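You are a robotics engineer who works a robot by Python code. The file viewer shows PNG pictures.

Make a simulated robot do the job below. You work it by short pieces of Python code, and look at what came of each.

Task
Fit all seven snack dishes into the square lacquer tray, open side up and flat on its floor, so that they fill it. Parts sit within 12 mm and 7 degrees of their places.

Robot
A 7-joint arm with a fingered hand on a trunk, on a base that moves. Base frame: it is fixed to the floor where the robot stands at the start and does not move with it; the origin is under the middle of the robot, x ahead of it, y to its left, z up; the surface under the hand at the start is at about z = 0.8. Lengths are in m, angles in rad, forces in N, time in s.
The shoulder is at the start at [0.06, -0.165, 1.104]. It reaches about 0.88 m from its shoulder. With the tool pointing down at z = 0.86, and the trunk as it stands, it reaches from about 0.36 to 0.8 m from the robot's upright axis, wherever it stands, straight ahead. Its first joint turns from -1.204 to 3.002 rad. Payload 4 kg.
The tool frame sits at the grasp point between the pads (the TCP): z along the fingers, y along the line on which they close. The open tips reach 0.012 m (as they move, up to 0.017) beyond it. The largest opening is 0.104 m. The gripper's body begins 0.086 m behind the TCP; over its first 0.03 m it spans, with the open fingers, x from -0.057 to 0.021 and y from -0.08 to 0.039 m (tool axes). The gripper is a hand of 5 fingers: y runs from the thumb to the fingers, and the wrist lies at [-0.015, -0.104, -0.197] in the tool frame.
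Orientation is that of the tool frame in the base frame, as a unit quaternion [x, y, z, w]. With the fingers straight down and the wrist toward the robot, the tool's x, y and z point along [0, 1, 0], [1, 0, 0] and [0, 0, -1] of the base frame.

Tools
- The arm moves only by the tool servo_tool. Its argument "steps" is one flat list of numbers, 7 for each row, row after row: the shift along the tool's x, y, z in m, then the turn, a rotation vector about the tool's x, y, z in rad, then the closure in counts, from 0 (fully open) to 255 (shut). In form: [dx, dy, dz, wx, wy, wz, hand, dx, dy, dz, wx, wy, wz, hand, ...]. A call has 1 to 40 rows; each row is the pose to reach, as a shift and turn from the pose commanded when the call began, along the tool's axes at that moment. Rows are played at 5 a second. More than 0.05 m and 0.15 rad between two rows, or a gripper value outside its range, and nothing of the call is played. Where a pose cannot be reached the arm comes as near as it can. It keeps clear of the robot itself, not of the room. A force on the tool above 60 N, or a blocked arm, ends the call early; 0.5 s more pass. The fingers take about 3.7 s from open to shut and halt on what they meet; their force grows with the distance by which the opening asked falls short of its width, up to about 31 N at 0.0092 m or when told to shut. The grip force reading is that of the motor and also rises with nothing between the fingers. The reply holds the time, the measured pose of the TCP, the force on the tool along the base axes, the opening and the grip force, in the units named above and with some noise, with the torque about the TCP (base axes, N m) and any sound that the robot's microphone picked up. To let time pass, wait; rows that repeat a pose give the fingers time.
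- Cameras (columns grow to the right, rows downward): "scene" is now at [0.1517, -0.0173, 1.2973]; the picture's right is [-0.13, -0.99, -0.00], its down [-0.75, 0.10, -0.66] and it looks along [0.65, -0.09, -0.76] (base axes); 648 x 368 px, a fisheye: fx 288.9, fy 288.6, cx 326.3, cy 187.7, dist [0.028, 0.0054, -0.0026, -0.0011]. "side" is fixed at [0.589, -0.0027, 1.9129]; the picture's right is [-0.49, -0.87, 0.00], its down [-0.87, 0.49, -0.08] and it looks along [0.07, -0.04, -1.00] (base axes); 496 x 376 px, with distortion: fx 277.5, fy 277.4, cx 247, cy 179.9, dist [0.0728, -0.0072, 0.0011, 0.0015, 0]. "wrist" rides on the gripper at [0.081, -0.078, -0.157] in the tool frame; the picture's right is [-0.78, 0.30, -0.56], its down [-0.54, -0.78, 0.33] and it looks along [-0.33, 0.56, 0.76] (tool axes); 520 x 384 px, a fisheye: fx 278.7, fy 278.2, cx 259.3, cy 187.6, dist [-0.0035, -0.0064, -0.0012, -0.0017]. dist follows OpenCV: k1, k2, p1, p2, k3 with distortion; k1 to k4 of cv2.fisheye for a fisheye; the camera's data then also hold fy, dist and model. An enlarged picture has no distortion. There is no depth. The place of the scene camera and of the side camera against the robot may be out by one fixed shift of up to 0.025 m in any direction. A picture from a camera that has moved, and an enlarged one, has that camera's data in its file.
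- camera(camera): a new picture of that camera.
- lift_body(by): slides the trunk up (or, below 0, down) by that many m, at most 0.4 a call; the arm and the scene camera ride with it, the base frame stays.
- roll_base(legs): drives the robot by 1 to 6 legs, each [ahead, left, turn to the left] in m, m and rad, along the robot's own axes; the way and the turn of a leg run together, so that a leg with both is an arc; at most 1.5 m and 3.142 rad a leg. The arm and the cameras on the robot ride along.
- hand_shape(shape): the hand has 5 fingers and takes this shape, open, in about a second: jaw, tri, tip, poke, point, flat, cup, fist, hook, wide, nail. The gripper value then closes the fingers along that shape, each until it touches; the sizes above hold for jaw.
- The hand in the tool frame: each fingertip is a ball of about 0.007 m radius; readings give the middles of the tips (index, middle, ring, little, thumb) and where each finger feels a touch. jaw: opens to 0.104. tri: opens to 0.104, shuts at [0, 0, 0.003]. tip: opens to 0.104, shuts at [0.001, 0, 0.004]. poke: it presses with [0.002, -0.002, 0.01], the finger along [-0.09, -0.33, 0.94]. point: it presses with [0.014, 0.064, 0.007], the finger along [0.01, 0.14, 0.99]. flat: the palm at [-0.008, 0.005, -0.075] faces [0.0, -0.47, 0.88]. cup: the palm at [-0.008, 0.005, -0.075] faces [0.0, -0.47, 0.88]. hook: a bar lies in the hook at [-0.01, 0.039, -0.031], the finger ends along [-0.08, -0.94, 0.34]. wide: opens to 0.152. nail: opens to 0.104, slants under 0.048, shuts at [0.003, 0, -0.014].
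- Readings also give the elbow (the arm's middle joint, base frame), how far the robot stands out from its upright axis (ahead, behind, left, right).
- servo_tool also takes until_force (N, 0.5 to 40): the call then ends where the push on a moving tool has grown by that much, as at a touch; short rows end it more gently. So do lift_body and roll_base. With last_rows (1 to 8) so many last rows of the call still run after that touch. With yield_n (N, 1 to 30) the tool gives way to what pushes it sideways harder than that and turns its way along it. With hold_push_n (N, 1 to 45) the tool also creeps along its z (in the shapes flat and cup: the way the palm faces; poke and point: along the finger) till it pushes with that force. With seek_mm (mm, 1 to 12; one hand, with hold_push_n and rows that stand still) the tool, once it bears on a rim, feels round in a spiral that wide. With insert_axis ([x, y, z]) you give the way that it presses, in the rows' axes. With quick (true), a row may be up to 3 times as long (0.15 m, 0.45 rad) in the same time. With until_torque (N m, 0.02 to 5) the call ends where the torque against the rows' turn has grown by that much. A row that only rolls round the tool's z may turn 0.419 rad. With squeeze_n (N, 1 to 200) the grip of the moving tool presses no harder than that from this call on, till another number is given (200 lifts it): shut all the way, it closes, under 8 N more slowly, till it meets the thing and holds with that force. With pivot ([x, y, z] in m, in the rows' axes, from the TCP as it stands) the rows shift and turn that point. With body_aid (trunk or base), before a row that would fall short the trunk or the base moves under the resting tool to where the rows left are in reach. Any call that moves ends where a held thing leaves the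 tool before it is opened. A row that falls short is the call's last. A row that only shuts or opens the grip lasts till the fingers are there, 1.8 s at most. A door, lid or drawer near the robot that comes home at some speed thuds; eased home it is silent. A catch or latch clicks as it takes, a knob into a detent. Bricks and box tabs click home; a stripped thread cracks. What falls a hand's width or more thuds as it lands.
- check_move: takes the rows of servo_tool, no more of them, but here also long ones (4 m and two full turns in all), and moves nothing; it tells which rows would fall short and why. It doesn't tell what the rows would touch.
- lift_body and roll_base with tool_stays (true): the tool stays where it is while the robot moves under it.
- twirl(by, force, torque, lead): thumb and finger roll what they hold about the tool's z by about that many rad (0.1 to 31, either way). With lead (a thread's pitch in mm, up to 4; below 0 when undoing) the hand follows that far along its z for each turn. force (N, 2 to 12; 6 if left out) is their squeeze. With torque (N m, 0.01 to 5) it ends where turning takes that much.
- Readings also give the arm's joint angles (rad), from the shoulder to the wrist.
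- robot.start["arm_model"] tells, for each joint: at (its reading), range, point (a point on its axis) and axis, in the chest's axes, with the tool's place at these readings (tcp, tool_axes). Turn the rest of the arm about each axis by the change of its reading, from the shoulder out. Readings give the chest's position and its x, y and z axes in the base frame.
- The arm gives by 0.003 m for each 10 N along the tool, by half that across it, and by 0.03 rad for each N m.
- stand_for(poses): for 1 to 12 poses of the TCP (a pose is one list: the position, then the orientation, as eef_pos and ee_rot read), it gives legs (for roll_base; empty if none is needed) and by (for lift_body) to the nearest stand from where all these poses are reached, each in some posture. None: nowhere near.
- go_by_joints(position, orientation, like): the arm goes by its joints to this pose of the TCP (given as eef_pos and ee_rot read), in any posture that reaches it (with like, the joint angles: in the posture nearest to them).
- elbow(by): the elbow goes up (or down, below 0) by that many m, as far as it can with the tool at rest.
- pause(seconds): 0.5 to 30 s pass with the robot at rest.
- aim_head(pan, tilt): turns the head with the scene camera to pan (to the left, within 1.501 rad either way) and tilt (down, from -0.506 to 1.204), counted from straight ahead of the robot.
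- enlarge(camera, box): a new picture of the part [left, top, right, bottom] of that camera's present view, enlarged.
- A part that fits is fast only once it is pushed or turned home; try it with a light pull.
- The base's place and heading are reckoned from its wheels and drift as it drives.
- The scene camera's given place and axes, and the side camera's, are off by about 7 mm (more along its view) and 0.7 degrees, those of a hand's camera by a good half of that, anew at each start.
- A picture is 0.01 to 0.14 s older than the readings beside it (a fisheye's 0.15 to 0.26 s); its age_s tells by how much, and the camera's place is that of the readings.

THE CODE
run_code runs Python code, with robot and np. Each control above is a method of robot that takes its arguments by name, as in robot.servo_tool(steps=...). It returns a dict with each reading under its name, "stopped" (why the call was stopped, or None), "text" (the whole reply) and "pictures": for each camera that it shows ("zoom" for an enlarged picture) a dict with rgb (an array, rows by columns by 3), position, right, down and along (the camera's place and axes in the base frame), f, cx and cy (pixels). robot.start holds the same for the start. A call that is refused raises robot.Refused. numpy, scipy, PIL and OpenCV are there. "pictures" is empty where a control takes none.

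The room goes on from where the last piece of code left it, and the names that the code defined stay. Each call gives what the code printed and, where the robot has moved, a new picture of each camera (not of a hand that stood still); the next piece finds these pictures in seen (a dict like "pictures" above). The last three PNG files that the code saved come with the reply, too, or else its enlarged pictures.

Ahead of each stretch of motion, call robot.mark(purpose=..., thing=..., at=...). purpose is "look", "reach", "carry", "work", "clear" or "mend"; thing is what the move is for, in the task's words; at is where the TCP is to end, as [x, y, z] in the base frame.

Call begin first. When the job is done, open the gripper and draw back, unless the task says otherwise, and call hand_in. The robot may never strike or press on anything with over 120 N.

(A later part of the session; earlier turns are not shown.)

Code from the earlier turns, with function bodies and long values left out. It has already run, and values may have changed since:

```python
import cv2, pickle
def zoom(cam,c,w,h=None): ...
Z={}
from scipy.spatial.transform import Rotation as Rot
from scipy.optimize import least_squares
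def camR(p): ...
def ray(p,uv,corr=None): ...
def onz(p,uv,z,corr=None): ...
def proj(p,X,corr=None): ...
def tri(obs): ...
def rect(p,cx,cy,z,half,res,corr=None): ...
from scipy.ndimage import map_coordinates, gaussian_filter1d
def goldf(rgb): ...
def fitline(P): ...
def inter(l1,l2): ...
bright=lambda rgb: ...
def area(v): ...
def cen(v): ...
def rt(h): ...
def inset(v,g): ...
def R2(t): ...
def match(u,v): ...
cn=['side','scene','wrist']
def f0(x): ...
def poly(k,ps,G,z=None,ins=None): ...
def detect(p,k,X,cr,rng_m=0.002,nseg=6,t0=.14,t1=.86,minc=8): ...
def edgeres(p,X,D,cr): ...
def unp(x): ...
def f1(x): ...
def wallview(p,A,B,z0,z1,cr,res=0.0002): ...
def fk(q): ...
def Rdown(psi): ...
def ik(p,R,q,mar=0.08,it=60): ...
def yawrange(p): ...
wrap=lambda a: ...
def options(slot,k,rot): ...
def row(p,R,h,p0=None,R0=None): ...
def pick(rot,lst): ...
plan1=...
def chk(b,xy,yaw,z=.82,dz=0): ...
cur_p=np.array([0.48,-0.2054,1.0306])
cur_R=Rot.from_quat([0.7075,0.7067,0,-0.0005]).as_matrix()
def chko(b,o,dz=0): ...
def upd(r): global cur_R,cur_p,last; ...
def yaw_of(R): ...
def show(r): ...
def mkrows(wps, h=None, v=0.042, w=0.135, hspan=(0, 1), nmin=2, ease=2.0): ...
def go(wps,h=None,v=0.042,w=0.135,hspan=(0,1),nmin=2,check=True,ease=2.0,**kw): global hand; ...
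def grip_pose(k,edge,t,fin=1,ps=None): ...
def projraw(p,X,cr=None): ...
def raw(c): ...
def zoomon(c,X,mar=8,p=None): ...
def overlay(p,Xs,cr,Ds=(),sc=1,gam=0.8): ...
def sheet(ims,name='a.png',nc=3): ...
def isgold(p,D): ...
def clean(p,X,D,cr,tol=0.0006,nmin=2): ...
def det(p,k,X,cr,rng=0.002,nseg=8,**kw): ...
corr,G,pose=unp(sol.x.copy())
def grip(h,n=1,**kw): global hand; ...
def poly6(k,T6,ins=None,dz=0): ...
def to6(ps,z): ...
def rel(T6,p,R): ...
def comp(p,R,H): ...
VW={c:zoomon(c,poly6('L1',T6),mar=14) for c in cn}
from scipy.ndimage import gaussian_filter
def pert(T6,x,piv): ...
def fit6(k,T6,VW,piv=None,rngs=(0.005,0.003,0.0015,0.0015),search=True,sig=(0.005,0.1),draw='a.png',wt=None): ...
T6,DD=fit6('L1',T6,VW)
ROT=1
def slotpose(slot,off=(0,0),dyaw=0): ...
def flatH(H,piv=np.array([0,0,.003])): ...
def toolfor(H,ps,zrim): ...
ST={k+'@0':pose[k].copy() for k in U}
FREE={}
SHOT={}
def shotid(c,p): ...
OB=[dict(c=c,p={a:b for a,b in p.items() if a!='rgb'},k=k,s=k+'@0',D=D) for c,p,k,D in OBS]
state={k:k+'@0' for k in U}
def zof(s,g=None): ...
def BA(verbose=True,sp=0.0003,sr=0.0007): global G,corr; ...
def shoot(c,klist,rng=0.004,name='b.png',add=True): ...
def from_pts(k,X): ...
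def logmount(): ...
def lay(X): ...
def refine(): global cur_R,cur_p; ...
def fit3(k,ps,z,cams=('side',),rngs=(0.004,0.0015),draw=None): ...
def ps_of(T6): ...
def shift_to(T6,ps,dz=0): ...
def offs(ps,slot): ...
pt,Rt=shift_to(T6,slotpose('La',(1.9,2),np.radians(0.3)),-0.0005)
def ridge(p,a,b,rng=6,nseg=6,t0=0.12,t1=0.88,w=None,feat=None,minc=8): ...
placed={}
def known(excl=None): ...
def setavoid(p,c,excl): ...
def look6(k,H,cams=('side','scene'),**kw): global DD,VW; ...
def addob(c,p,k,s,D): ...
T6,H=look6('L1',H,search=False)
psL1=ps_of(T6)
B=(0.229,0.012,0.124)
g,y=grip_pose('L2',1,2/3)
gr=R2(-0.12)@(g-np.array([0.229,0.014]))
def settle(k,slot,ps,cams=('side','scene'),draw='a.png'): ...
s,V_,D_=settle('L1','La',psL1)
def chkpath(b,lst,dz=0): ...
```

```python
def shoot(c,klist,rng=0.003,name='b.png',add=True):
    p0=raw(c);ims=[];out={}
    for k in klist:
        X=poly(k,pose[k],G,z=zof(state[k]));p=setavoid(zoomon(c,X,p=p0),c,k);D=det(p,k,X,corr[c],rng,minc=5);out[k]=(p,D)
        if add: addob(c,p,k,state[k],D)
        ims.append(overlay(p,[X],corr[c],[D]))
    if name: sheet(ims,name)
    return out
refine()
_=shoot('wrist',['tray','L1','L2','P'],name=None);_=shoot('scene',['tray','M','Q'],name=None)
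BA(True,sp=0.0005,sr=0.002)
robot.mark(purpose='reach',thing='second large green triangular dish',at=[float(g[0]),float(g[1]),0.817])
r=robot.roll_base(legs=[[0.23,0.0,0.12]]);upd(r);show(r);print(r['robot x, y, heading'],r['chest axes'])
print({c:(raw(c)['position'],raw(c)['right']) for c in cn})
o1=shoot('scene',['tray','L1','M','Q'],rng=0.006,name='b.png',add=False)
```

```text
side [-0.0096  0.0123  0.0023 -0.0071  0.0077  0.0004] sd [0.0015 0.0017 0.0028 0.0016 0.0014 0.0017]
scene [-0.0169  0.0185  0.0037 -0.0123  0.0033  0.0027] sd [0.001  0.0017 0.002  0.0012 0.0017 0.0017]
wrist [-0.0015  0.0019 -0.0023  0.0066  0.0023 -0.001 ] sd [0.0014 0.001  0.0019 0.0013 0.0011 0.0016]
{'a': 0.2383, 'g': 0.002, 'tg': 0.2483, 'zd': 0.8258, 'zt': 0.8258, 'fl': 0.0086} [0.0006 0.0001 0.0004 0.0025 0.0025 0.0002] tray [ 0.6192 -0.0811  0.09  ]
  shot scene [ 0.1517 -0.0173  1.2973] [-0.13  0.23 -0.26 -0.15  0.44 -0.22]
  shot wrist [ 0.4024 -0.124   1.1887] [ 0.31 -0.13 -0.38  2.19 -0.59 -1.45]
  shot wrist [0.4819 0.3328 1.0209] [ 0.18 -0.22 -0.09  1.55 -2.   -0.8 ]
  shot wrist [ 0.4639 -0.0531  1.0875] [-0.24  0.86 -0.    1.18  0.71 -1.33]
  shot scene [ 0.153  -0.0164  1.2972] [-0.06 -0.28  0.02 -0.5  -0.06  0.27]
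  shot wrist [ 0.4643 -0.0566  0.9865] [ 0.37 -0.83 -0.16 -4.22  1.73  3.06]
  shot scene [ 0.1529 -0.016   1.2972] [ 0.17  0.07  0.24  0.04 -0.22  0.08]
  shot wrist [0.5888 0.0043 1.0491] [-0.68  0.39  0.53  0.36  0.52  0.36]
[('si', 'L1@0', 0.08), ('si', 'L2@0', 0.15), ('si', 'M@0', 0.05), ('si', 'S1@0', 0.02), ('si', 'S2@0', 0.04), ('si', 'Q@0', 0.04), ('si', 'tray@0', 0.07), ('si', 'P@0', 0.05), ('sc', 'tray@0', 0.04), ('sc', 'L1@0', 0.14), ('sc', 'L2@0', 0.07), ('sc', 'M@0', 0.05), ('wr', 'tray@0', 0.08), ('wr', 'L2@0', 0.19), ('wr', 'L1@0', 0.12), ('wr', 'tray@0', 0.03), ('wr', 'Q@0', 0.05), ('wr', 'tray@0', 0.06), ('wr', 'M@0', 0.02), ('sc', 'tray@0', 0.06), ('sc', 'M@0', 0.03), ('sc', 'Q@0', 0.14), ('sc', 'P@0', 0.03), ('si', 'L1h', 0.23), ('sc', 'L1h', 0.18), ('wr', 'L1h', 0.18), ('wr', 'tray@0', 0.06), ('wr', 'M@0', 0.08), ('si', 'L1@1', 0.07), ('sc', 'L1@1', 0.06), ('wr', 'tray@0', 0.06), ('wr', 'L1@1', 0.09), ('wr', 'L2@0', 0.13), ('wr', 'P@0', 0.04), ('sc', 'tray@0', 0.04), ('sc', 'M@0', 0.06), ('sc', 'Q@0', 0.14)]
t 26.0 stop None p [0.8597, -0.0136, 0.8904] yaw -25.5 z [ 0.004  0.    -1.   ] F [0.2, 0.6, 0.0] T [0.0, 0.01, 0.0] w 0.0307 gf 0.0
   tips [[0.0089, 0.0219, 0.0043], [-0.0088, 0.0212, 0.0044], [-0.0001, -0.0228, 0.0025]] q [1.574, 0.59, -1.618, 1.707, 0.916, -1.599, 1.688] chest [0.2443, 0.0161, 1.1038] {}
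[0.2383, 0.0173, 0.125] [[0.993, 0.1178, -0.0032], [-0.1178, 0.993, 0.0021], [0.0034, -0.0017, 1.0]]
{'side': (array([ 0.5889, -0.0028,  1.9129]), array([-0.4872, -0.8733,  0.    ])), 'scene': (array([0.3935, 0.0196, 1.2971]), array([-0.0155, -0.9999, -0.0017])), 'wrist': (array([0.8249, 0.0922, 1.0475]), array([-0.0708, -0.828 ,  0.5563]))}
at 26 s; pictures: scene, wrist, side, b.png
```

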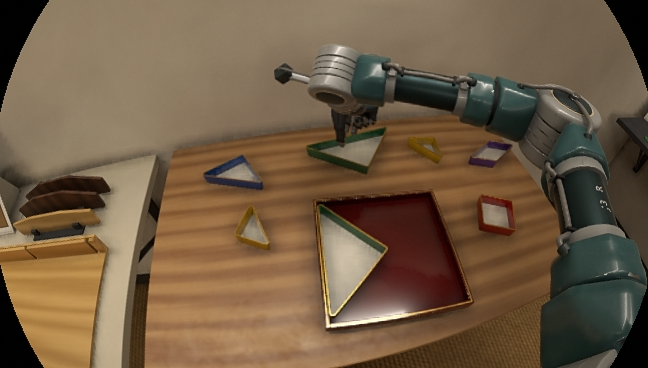

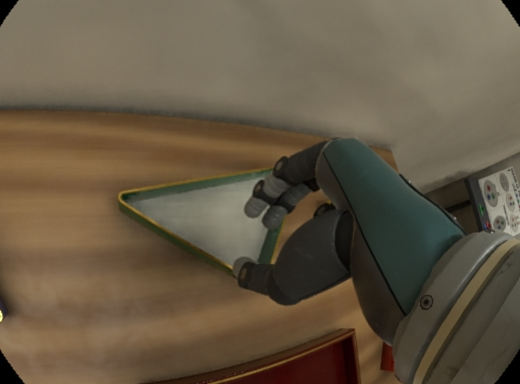

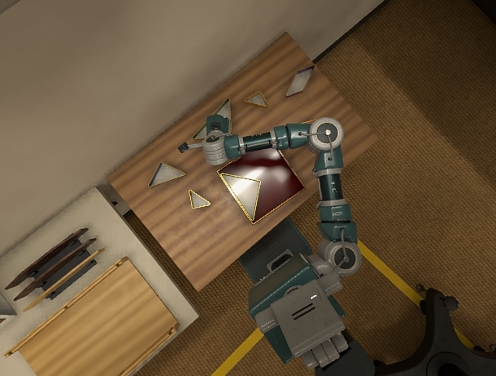

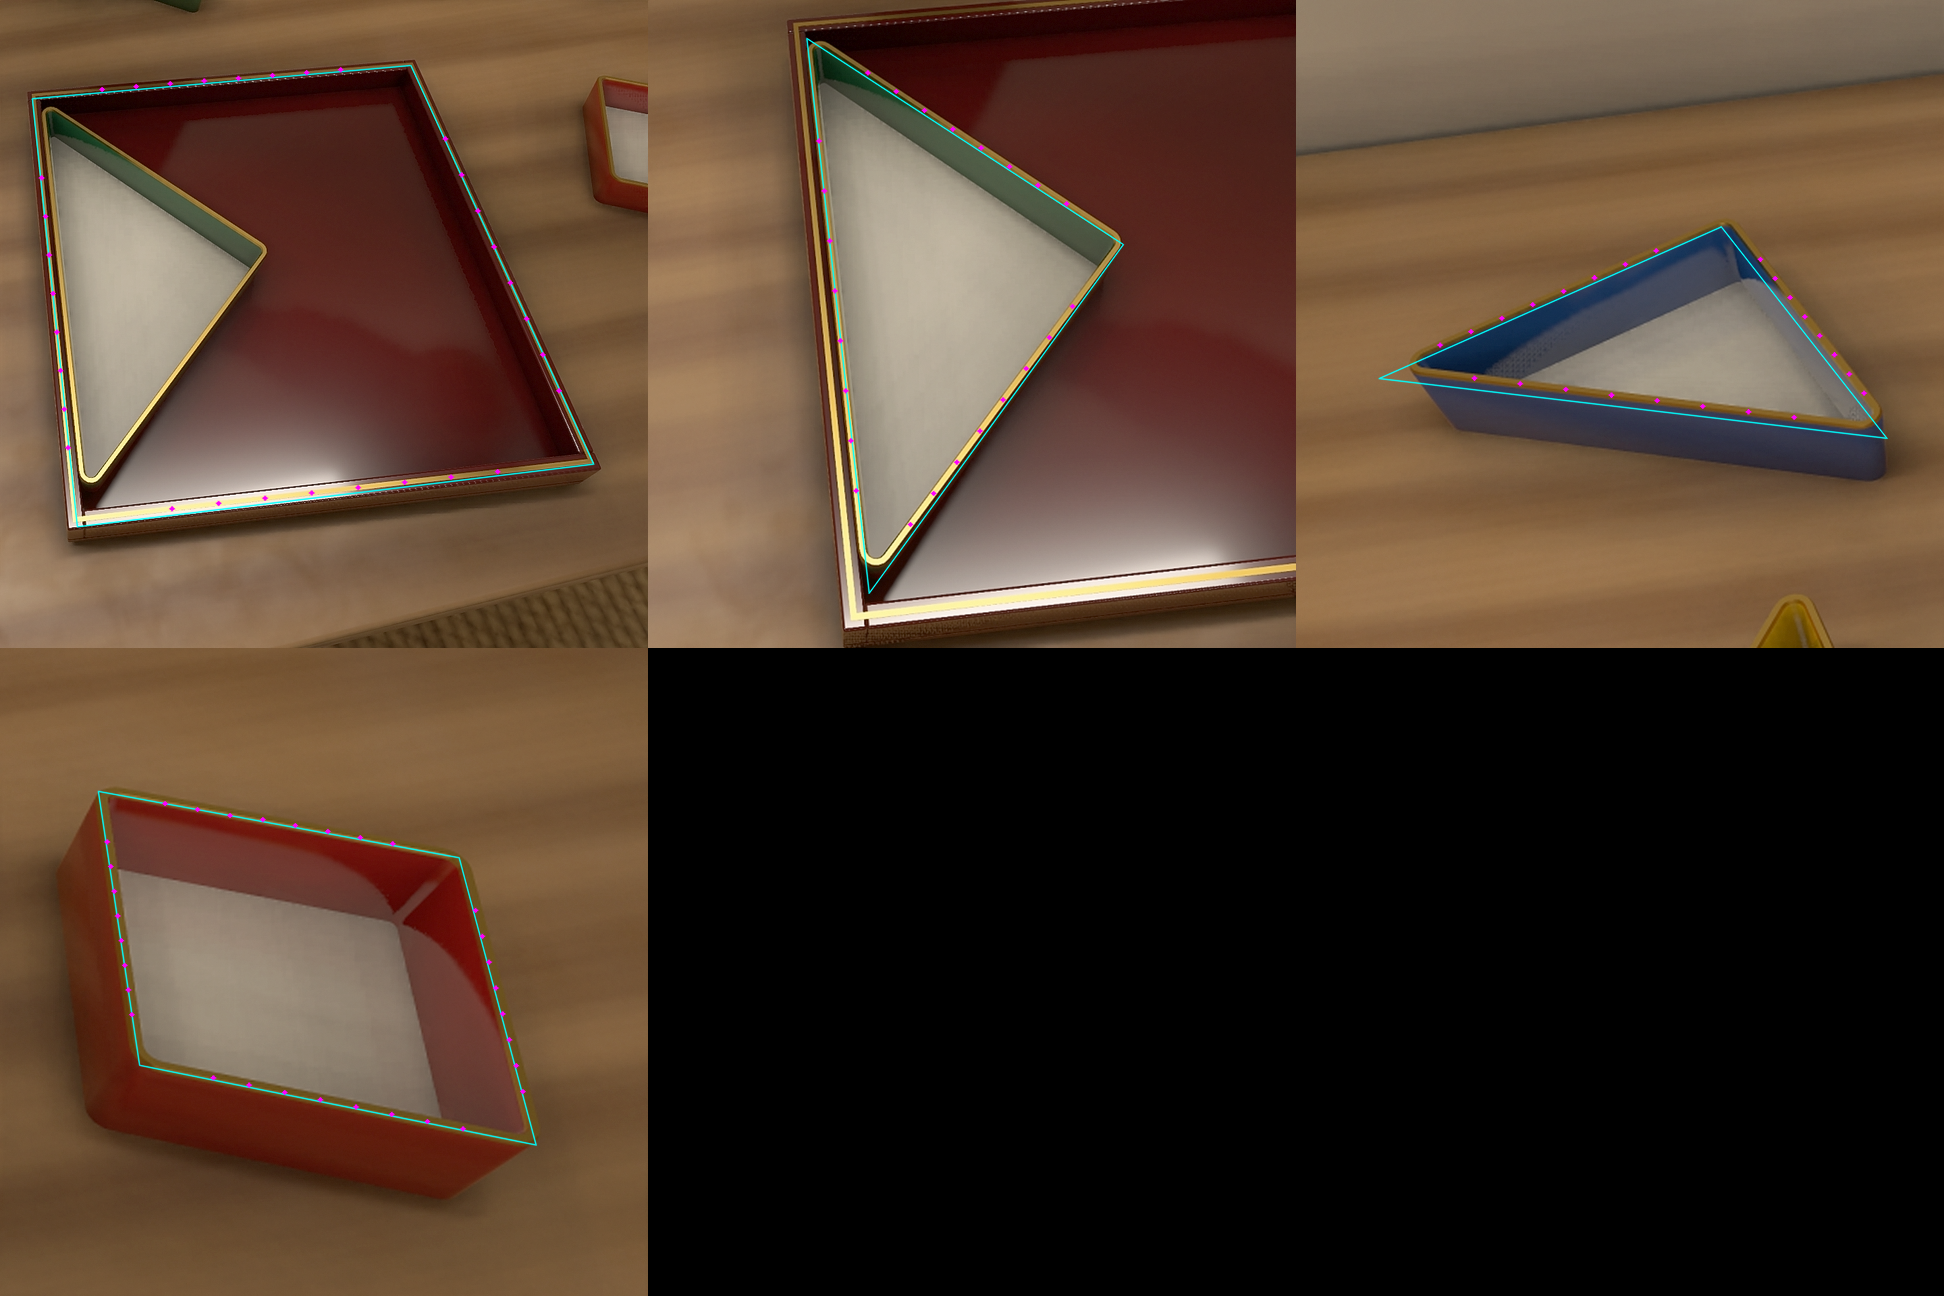

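```python
o2=shoot('wrist',['L2'],rng=0.005,name=None,add=False);o1.update(shoot('scene',['L2','P'],rng=0.005,name=None,add=False))
def tr(ps,d): c=np.array([.65,-.08]);return np.r_[c+R2(d[2])@(ps[:2]-c)+d[:2],ps[2]+d[2]]
for nm,oo in (('scene',o1),('wrist',o2)):
    f=lambda d:np.concatenate([edgeres(p,poly(k,tr(pose[k],d),G,z=zof(state[k])),D,corr[nm])/.0003 for k,(p,D) in oo.items()])
    s_=least_squares(f,np.zeros(3),loss='soft_l1',x_scale=.001);print(nm,s_.x,np.median(np.abs(s_.fun))*.3,tr(pose['L2'],s_.x)-pose['L2'])
    if nm=='scene': d=s_.x
Rz=Rot.from_rotvec([0,0,d[2]]).as_matrix()
for s in ST: ST[s]=tr(ST[s],d)
for s in FREE: FREE[s]=(np.r_[tr(FREE[s][0],d)[:2],FREE[s][0][2]],Rz@FREE[s][1])
for o in OB:
    if o['c']!='side':
        p=dict(o['p']);p['position']=np.r_[tr(p['position'],d)[:2],p['position'][2]]
        for a in('right','down','along'):p[a]=Rz@p[a]
        o['p']=p
SHOT.clear()
ps_=Z['side','tray'];Rc=camR(ps_);oc=ps_['position']+Rc@corr['side'][:3];oc=np.r_[tr(oc,d)[:2],oc[2]]
corr['side']=np.r_[Rc.T@(oc-ps_['position']),Rot.from_matrix(Rc.T@Rz@Rc@Rot.from_rotvec(corr['side'][3:]).as_matrix()).as_rotvec()]
for k in state: pose[k]=ST[state[k]]
for k,(p,D) in o1.items(): addob('scene',p,k,state[k],D)
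for k,(p,D) in o2.items(): addob('wrist',p,k,state[k],D)
BA(True,sp=0.0005,sr=0.002);corr0={c:corr[c].copy() for c in cn}
def register(c,klist=None,name=None):
    klist=klist or ['tray']+[k for k in placed if k[0]!='S'];corr[c]=corr0[c].copy()
    p=zoomon(c,np.vstack([poly(k,pose[k],G,z=zof(state[k])) for k in klist]));sg=np.r_[[.0005]*3,[.003 if c=='wrist' else .001]*3];x=np.zeros(6)
    for rg in (.0025,.0012):
        oo={}
        for k in klist:
            X=poly(k,pose[k],G,z=zof(state[k]));D=det(setavoid(p,c,k),k,X,corr[c],rg,nseg=12,minc=5,t0=.08,t1=.92)
            if len(D):oo[k]=(X,D)
        f=lambda x:np.concatenate([edgeres(p,X,D,corr0[c]+x)/.0003 for X,D in oo.values()]+[x/sg])
        s_=least_squares(f,x,loss='soft_l1',x_scale=.001);x=s_.x;corr[c]=corr0[c]+x
    print('reg',c,(x*1000).round(1),len(s_.fun)-6,round(float(np.median(np.abs(s_.fun)))*.3,2))
    if name: sheet([overlay(p,[a for a,_ in oo.values()],corr[c],[b for _,b in oo.values()])],name)
register('side');register('scene');refine()
print(grip_pose('L2',1,2/3),cur_p)
ims=[];X=poly('L1',pose['L1'],G,ins=.0032,z=zof('L1@1'))
pz=zoomon('scene',X);ims.append(wallview(pz,X[2],X[0],X[0,2]-.04,X[0,2]+.005,corr['scene'])[:,:700])
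X=poly('L1',pose['L1'],G,ins=.0007,z=zof('L1@1'));ims.append(wallview(pz,X[1],X[2],X[0,2]-.04,X[0,2]+.005,corr['scene'])[:,:700])
X=poly('tray',pose['tray'],G,ins=.004);ims.append(wallview(zoomon('scene',X[1:3]),X[1],X[2],G['zt']-.04,G['zt']+.005,corr['scene'])[:,:700])
sheet(ims,nc=1)
```

```text
scene [ 0.002  -0.0001 -0.0064] 0.11327240983799448 [ 0.0023 -0.0017 -0.0064]
wrist [ 0.0041  0.002  -0.0062] 0.21609578739530125 [ 0.0044  0.0005 -0.0062]
side [-0.0108  0.0105  0.0002 -0.0065  0.0078  0.0053] sd [0.0014 0.0016 0.0026 0.0015 0.0013 0.0012]
scene [-0.0159  0.0189  0.0027 -0.012   0.0021  0.0017] sd [0.0007 0.0017 0.0019 0.0011 0.0013 0.0014]
wrist [-0.0014  0.0024 -0.0025  0.0071  0.0026 -0.0023] sd [0.0014 0.0009 0.0019 0.0011 0.0011 0.0013]
{'a': 0.239, 'g': 0.002, 'tg': 0.249, 'zd': 0.8251, 'zt': 0.825, 'fl': 0.0086} [0.0005 0.0001 0.0003 0.0025 0.0025 0.0002] tray [ 0.6216 -0.0814  0.0851]
  shot scene [ 0.1541 -0.0143  1.2973] [-0.08  0.17 -0.21 -0.42  0.63 -0.26]
  shot wrist [ 0.4041 -0.1226  1.1887] [ 0.48 -0.27 -0.4   2.41 -0.31 -1.41]
  shot wrist [0.4865 0.3337 1.0209] [-0.21 -0.05 -0.24  1.83 -2.84 -0.71]
  shot wrist [ 0.4661 -0.0521  1.0875] [-0.32  0.84  0.01  1.54  0.11 -1.18]
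  shot scene [ 0.1554 -0.0134  1.2972] [-0.08 -0.28  0.05 -0.66  0.19  0.21]
  shot wrist [ 0.4664 -0.0556  0.9865] [ 0.21 -0.75  0.05 -3.89  0.97  3.21]
  shot scene [ 0.1553 -0.013   1.2972] [ 0.19  0.12  0.27 -0.09 -0.02 -0.  ]
  shot wrist [0.5913 0.0046 1.0491] [-0.75 -0.11  0.92  0.97 -0.2   0.61]
  shot scene [0.3935 0.0196 1.2971] [-0.05  0.02 -0.1   0.57 -0.7   0.14]
  shot wrist [0.8249 0.0922 1.0475] [ 0.55  0.44 -0.43 -1.72  2.69 -0.88]
[('si', 'L1@0', 0.06), ('si', 'L2@0', 0.16), ('si', 'M@0', 0.03), ('si', 'S1@0', 0.02), ('si', 'S2@0', 0.03), ('si', 'Q@0', 0.05), ('si', 'tray@0', 0.09), ('si', 'P@0', 0.09), ('sc', 'tray@0', 0.05), ('sc', 'L1@0', 0.15), ('sc', 'L2@0', 0.06), ('sc', 'M@0', 0.05), ('wr', 'tray@0', 0.1), ('wr', 'L2@0', 0.19), ('wr', 'L1@0', 0.13), ('wr', 'tray@0', 0.02), ('wr', 'Q@0', 0.05), ('wr', 'tray@0', 0.06), ('wr', 'M@0', 0.03), ('sc', 'tray@0', 0.05), ('sc', 'M@0', 0.03), ('sc', 'Q@0', 0.14), ('sc', 'P@0', 0.03), ('si', 'L1h', 0.16), ('sc', 'L1h', 0.19), ('wr', 'L1h', 0.35), ('wr', 'tray@0', 0.05), ('wr', 'M@0', 0.08), ('si', 'L1@1', 0.07), ('sc', 'L1@1', 0.04), ('wr', 'tray@0', 0.04), ('wr', 'L1@1', 0.08), ('wr', 'L2@0', 0.1), ('wr', 'P@0', 0.05), ('sc', 'tray@0', 0.05), ('sc', 'M@0', 0.06), ('sc', 'Q@0', 0.14), ('sc', 'tray@0', 0.05), ('sc', 'L1@1', 0.05), ('sc', 'M@0', 0.03), ('sc', 'Q@0', 0.07), ('sc', 'L2@0', 0.12), ('sc', 'P@0', 0.08), ('wr', 'L2@0', 0.06)]
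reg side [-0.1  0.1 -0.2 -0.1  0.2 -0.2] 66 0.06
reg scene [-0.1 -0.2  0.1  0.2 -0.6  0.2] 84 0.04
(array([ 0.8517, -0.0162]), np.float64(-0.4510625366738462)) [ 0.8609 -0.0139  0.8902]
at 26 s; pictures: a.png
```

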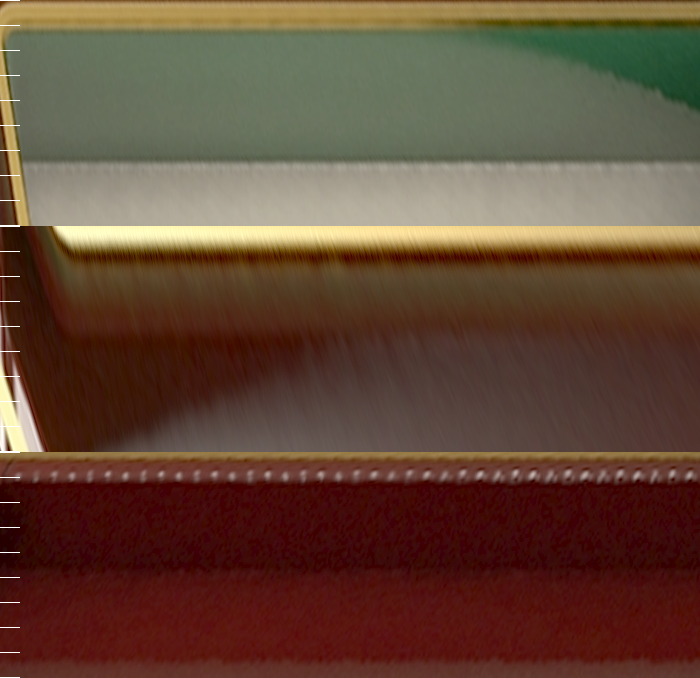

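```python
g,y=grip_pose('L2',1,2/3)
robot.mark(purpose='reach',thing='second large green triangular dish',at=[float(g[0]),float(g[1]),0.8175])
r=go([(np.r_[g,0.852],Rdown(y)),(np.r_[g,0.8175],Rdown(y))],v=0.018)
r=grip(255,2);refine()
H=rel(to6(pose['L2'],G['zd']),cur_p,cur_R);register('scene')
T6,H=look6('L2',H,cams=cn,search=False,wt={'wrist':.3})
```

```text
rows 6 t 27.7 stop None p [0.8506, -0.0161, 0.8169] yaw -26.0 z [ 0.002  0.001 -1.   ] F [-0.1, 0.2, -0.6] T [-0.03, -0.02, 0.04] w 0.0307 gf 0.0
   tips [[0.0089, 0.0219, 0.0043], [-0.0088, 0.0212, 0.0044], [-0.0001, -0.0228, 0.0025]] q [1.459, 0.588, -1.682, 1.709, 0.808, -1.525, 1.777] chest [0.2443, 0.0161, 1.1034] {"joints allow a turn about the tool's z of": [1.745, -3.84]}
t 29.8 stop None p [0.8507, -0.0165, 0.8168] yaw -26.0 z [ 0.003 -0.001 -1.   ] F [-0.2, 0.2, 0.1] T [-0.02, -0.09, -0.04] w 0.0001 gf 31.2
   tips [[0.0091, 0.0044, 0.0032], [-0.0068, 0.0058, 0.002], [0.0012, -0.0062, 0.0023]] q [1.459, 0.588, -1.682, 1.709, 0.806, -1.527, 1.778] chest [0.2443, 0.016, 1.1034] {'mean force': [0.16, -0.14, 0.23], 'touch': [[0.0085, 0.001, 0.004], [-0.0066, 0.0013, 0.0023], None, None, [0.0018, -0.0023, 0.0017]], "joints allow a turn about the tool's z of": [1.745, -3.84]}
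reg scene [-0.3 -0.5  0.9  0.2 -1.1 -0.1] 82 0.04
fit {'side': (23, 0.05), 'scene': (11, 0.05), 'wrist': (16, 0.19)} c [ 0.8986 -0.0382  0.8242] yaw 109.50 tilt 0.9 bottom z [0.7969 0.8    0.7977]
in hand [[-0.0523, 0.1611, -0.0052], [0.108, -0.0028, -0.0088], [-0.0541, -0.001, -0.0066]]
at 30 s; pictures: scene, wrist, side, a.png
```

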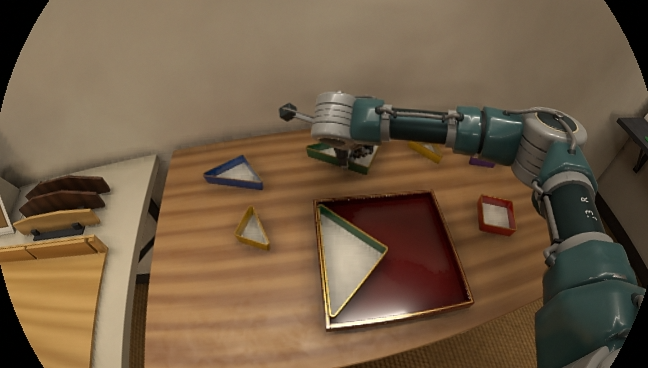

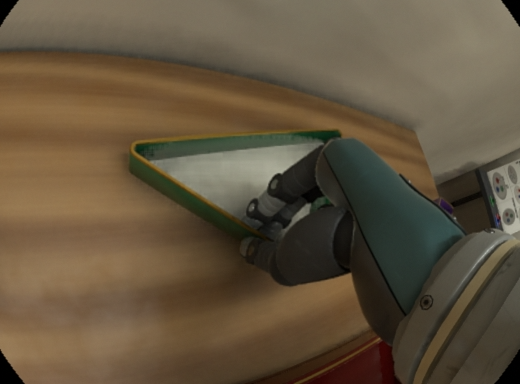

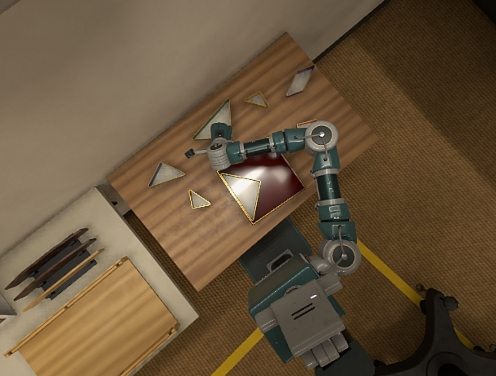

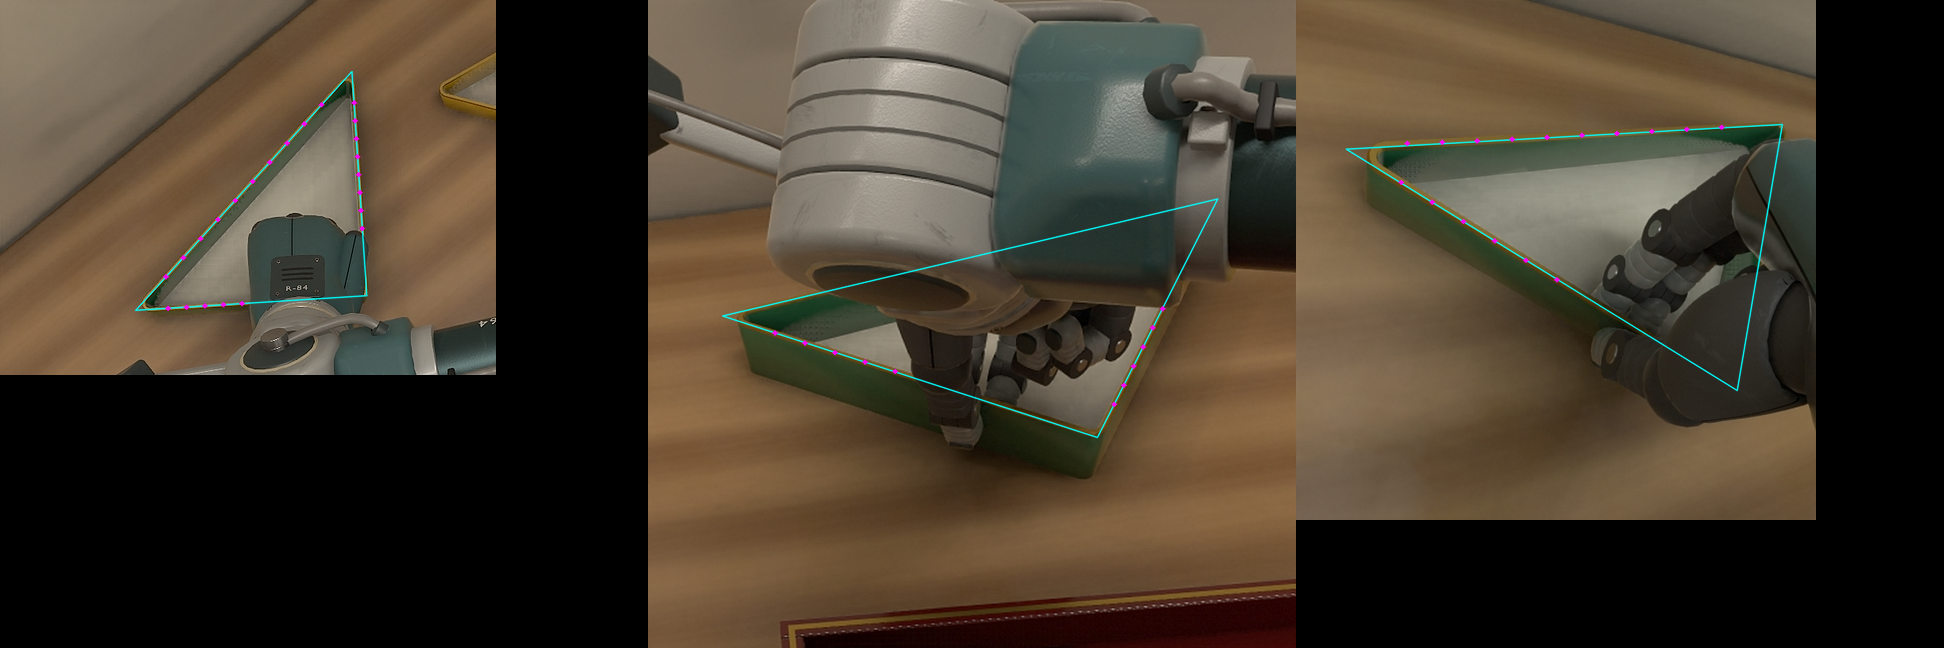

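```python
Hf=flatH(H)
pt,Rt=toolfor(Hf,slotpose('Lb',(-3,-1)),G['zd']+G['fl']);yt=yaw_of(Rt);y0=yaw_of(cur_R);print(pt,np.degrees(yt))
robot.mark(purpose='carry',thing='second large green triangular dish',at=[float(v) for v in pt])
def carry(pt,yt,zc,zh,zl,**kw):
    p0=cur_p.copy();y0=yaw_of(cur_R);L=lambda s,z:(np.r_[p0[:2]+s*(pt[:2]-p0[:2]),z],Rdown(y0+s*(yt-y0)))
    return go([L(0,zl),L(.12,zc),L(.5,zc),L(.88,zc),L(1,zh)],**kw)
r=carry(pt,yt,0.947,0.935,0.91,v=0.022,w=0.115,ease=2.5)
refine();register('scene');register('side')
Ht=pert(Hf,np.r_[0,0,0,np.radians(27),0,0],np.array([0,0,.003]))
T6,H=look6('L2',Ht,cams=cn,search=False,wt={'wrist':.3});print(lay(poly6('L2',T6,.0007)),offs(ps_of(comp(cur_p,cur_R,flatH(H))),'Lb'))
```

```text
[ 0.584  -0.1246  0.8263] 139.2522738115682
rows 30 t 36.1 stop None p [0.5845, -0.1264, 0.9358] yaw 139.6 z [-0.007  0.001 -1.   ] F [0.2, -0.8, -2.2] T [-0.02, -0.1, 0.0] w 0.0001 gf 31.4
   tips [[0.0076, 0.0055, 0.0041], [-0.0084, 0.0071, 0.0028], [-0.0005, -0.0059, 0.0018]] q [1.489, 1.241, -1.374, 2.126, 2.25, -1.581, -1.391] chest [0.243, 0.0144, 1.1042] {'touch': [[0.0079, 0.0016, 0.0021], [-0.0097, 0.0033, 0.0026], None, None, [-0.0002, -0.0023, 0.004]], "joints allow a turn about the tool's z of": [1.396, -2.094]}
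reg scene [-0.3 -0.5  0.6  0.2 -0.8 -0.3] 62 0.06
reg side [ 0.   0.1 -0.1 -0.1 -0.  -1.4] 73 0.09
fit {'side': (17, 0.37), 'scene': (25, 0.34), 'wrist': (8, 0.71)} c [ 0.5386 -0.093   0.93  ] yaw -82.07 tilt 23.7 bottom z [0.8724 0.9147 0.9323]
in hand [[-0.0467, 0.1605, 0.0424], [0.1091, -0.0018, -0.002], [-0.0515, 0.0112, -0.0206]]
[[ 107.7323  122.1165]
 [-123.4227  118.1211]
 [   2.1974   10.3479]] [-5.92  1.04  3.06]
at 36 s; pictures: scene, wrist, side, a.png
```

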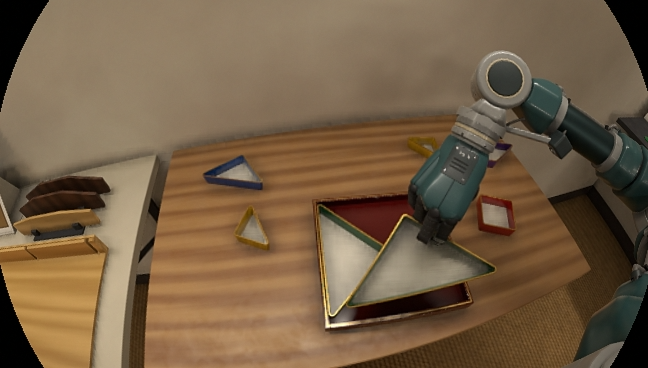

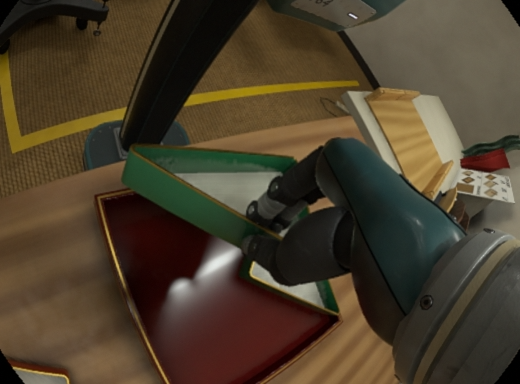

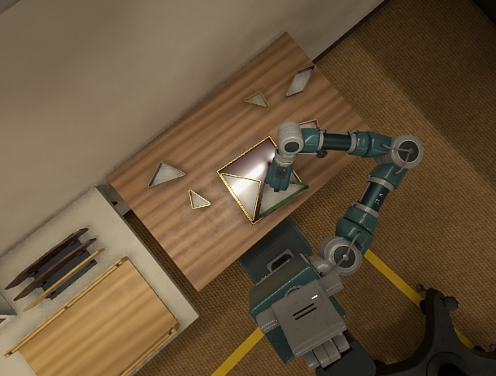

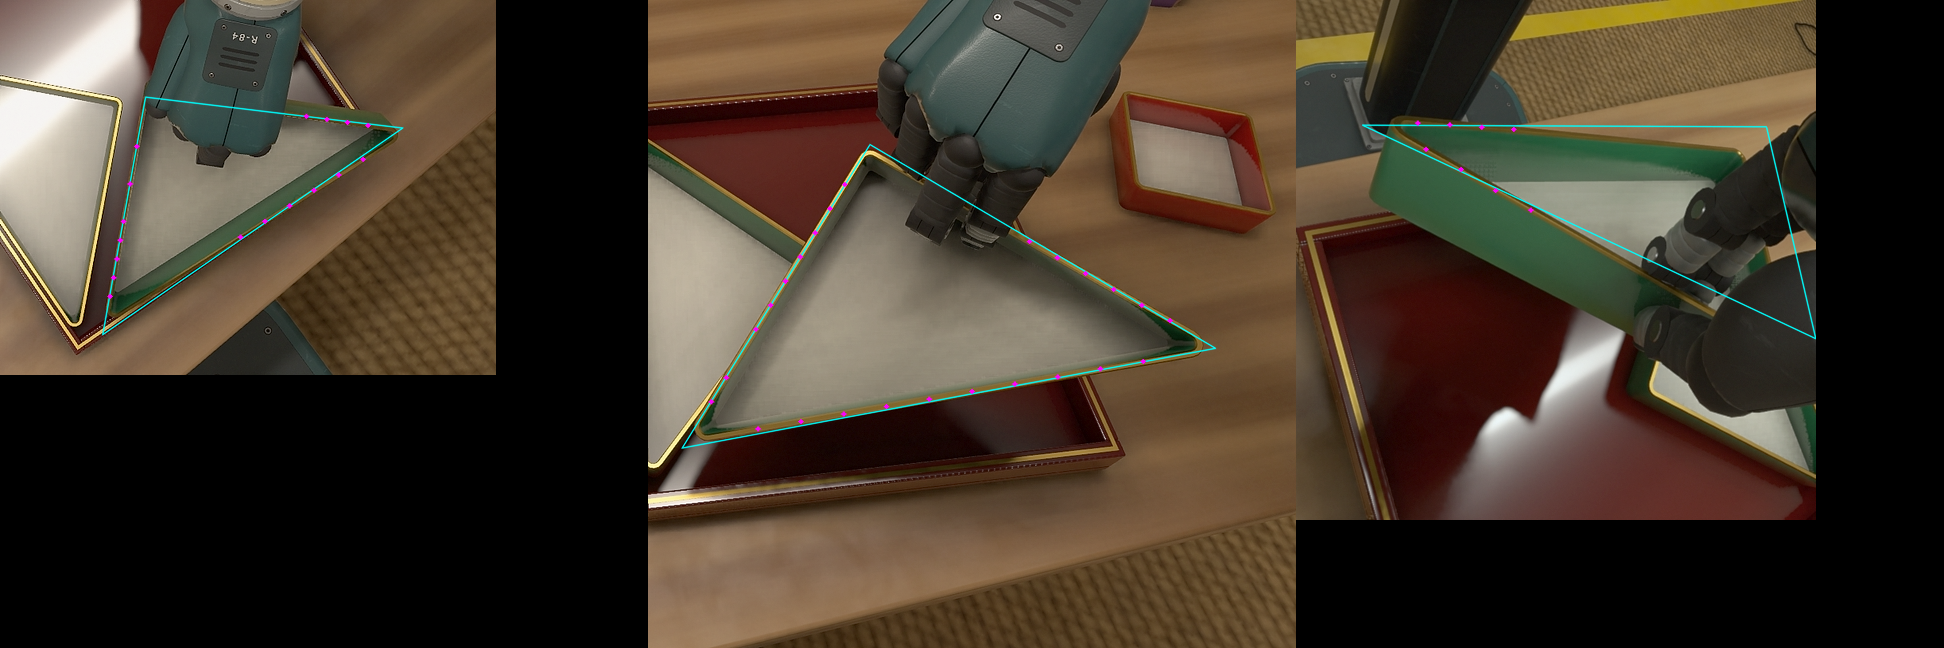

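```python
def goldf(rgb):
    a=rgb.astype(float);d=np.minimum(a[...,0],a[...,1])-a[...,2];return 0.4*d+80*d/(a[...,1]+25)
def ridgemap(p,depth,k):
    px=p['f']/depth;F=goldf(p['rgb']);out=[]
    for s in (.0025,.001):
        m=np.clip(gaussian_filter(F,px*s)-gaussian_filter(F,px*s*2.2),-4,6 if s>.002 else 9)
        if p.get('avoid') is not None: m=np.where(cv2.dilate(p['avoid'],np.ones((3,3),np.uint8))>0,np.minimum(m,0),m)
        out.append(m)
    return out
def cem(k,T6,VW,sd,piv=None,seed=0):
    piv=cur_p+cur_R@[0,0,.003] if piv is None else piv;rs=np.random.RandomState(seed);sd=np.array(sd,float)
    FF={c:ridgemap(p,(T6[0]-p['position'])@p['along'],k) for c,p in VW.items()}
    X=poly6(k,T6);S=np.concatenate([X+t*(np.roll(X,-1,0)-X) for t in np.linspace(.08,.92,22)])-piv
    def score(xs,l):
        Rm=Rot.from_rotvec(xs[:,3:]@cur_R.T).as_matrix();P=(np.einsum('nij,mj->nmi',Rm,S)+piv+(xs[:,:3]@cur_R.T)[:,None]).reshape(-1,3);s=0
        for c,p in VW.items():
            uv=proj(p,P,corr[c]);s=s+map_coordinates(FF[c][l],[uv[:,1],uv[:,0]],order=1).reshape(len(xs),-1).sum(1)
        return s-3*((xs/sd)**2).sum(1)
    res=[]
    for rep in range(3):
        mu=np.zeros(6);Cv=np.diag(sd**2)
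        for it in range(12):
            xs=rs.multivariate_normal(mu,Cv,3000 if it<2 else 600);s=score(xs,0 if it<5 else 1);e=xs[np.argsort(-s)[:40]];mu=e.mean(0);Cv=np.cov(e.T)*1.3+np.diag((sd*.02)**2)
        res.append((score(mu[None],1)[0],mu))
    s,mu=max(res,key=lambda a:a[0]);print('cem',[round(a[0]) for a in res],(mu[:3]*1000).round(1),np.degrees(mu[3:]).round(1))
    return pert(T6,np.r_[cur_R@mu[:3],cur_R@mu[3:]],piv)
def look6(k,H,cams=('side','scene','wrist'),sd=(.002,.002,.002,.1,.04,.04),draw='a.png'):
    global VW,DD
    T6=comp(cur_p,cur_R,H)
    VW={c:setavoid(zoomon(c,np.vstack([poly6(k,T6),poly6(k,T6,dz=-.02)]),mar=12),c,k) for c in cams}
    T6=cem(k,T6,VW,sd)
    T6,DD=fit6(k,T6,VW,search=False,rngs=(.0015,.0012),sig=(.001,.02),wt={'wrist':.5},draw=draw);H=rel(T6,cur_p,cur_R);print('in hand',poly6(k,H).round(4).tolist());return T6,H
corr['side']=corr0['side'].copy();register('wrist')
T6,H=look6('L2',Ht);print(lay(poly6('L2',T6,.0007)),offs(ps_of(comp(cur_p,cur_R,flatH(H))),'Lb'))
```

```text
reg wrist [  0.4  -3.5  -1.3 -13.8   3.1   7.5] 36 0.18
cem [857, 870, 826] [ 2.2  1.4 -2.4] [-1.3 -1.5 -1.4]
fit {'side': (11, 1.46), 'scene': (22, 0.12), 'wrist': (18, 0.11)} c [ 0.5422 -0.094   0.9215] yaw -83.80 tilt 25.4 bottom z [0.8547 0.9189 0.9212]
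in hand [[-0.0498, 0.1524, 0.0609], [0.109, 0.0013, -0.0065], [-0.053, 0.0062, -0.0092]]
[[ 104.0684  114.1899]
 [-121.1511  120.3364]
 [  -0.2845    5.7219]] [-5.83  0.48  1.31]
at 36 s; pictures: a.png
```

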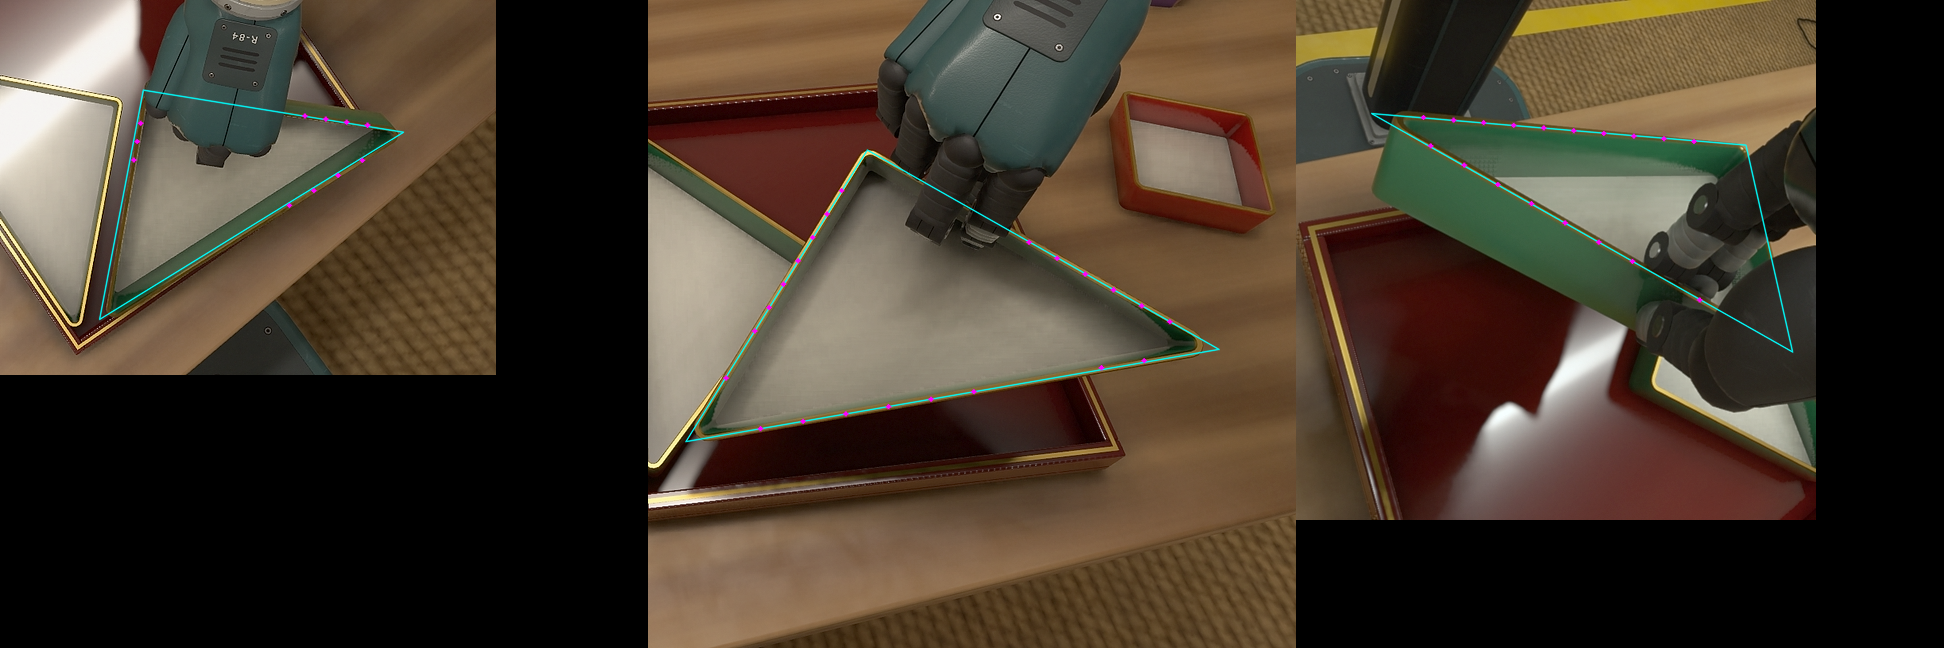

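```python
def rest():
    r=robot.pause(seconds=0.5);upd(r);refine();print('rest',cur_p,'yaw %.2f'%np.degrees(yaw_of(cur_R)),cur_R[:,2],'F',r['contact_force'],r.get('mean force'),'T',r['wrist_torque'])
print(cur_p,np.degrees(yaw_of(cur_R)),cur_R[:,2])
rest();register('scene');register('wrist')
T6,H=look6('L2',H,sd=(.002,.002,.002,.03,.02,.02));print(lay(poly6('L2',T6,.0007)),offs(ps_of(comp(cur_p,cur_R,flatH(H))),'Lb'))
```

```text
[ 0.5845 -0.1268  0.9365] 139.65842525296014 [-0.0037  0.0012 -1.    ]
rest [ 0.5848 -0.1267  0.9364] yaw 139.53 [-0.0051  0.0003 -1.    ] F [0.5, 0.1, -2.1] [0.38, 0.29, -1.96] T [-0.03, -0.09, 0.0]
reg scene [-0.2 -0.5  0.5  0.4 -0.8 -0.4] 60 0.08
reg wrist [-0.3 -2.7 -1.   1.3 -3.7 -0.9] 36 0.18
cem [1107, 1090, 1117] [3.4 0.8 0.5] [-1.1  0.5 -0.4]
fit {'side': (18, 0.33), 'scene': (23, 0.09), 'wrist': (18, 0.4)} c [ 0.5397 -0.0952  0.9198] yaw -83.17 tilt 25.3 bottom z [0.8524 0.9185 0.9189]
in hand [[-0.0454, 0.154, 0.0631], [0.111, 0.0013, -0.0061], [-0.051, 0.0079, -0.0069]]
[[ 102.3361  118.0245]
 [-122.281   121.7053]
 [  -0.4827    8.0537]] [-6.44  3.38  1.92]
at 37 s; pictures: scene, wrist, side, a.png
```

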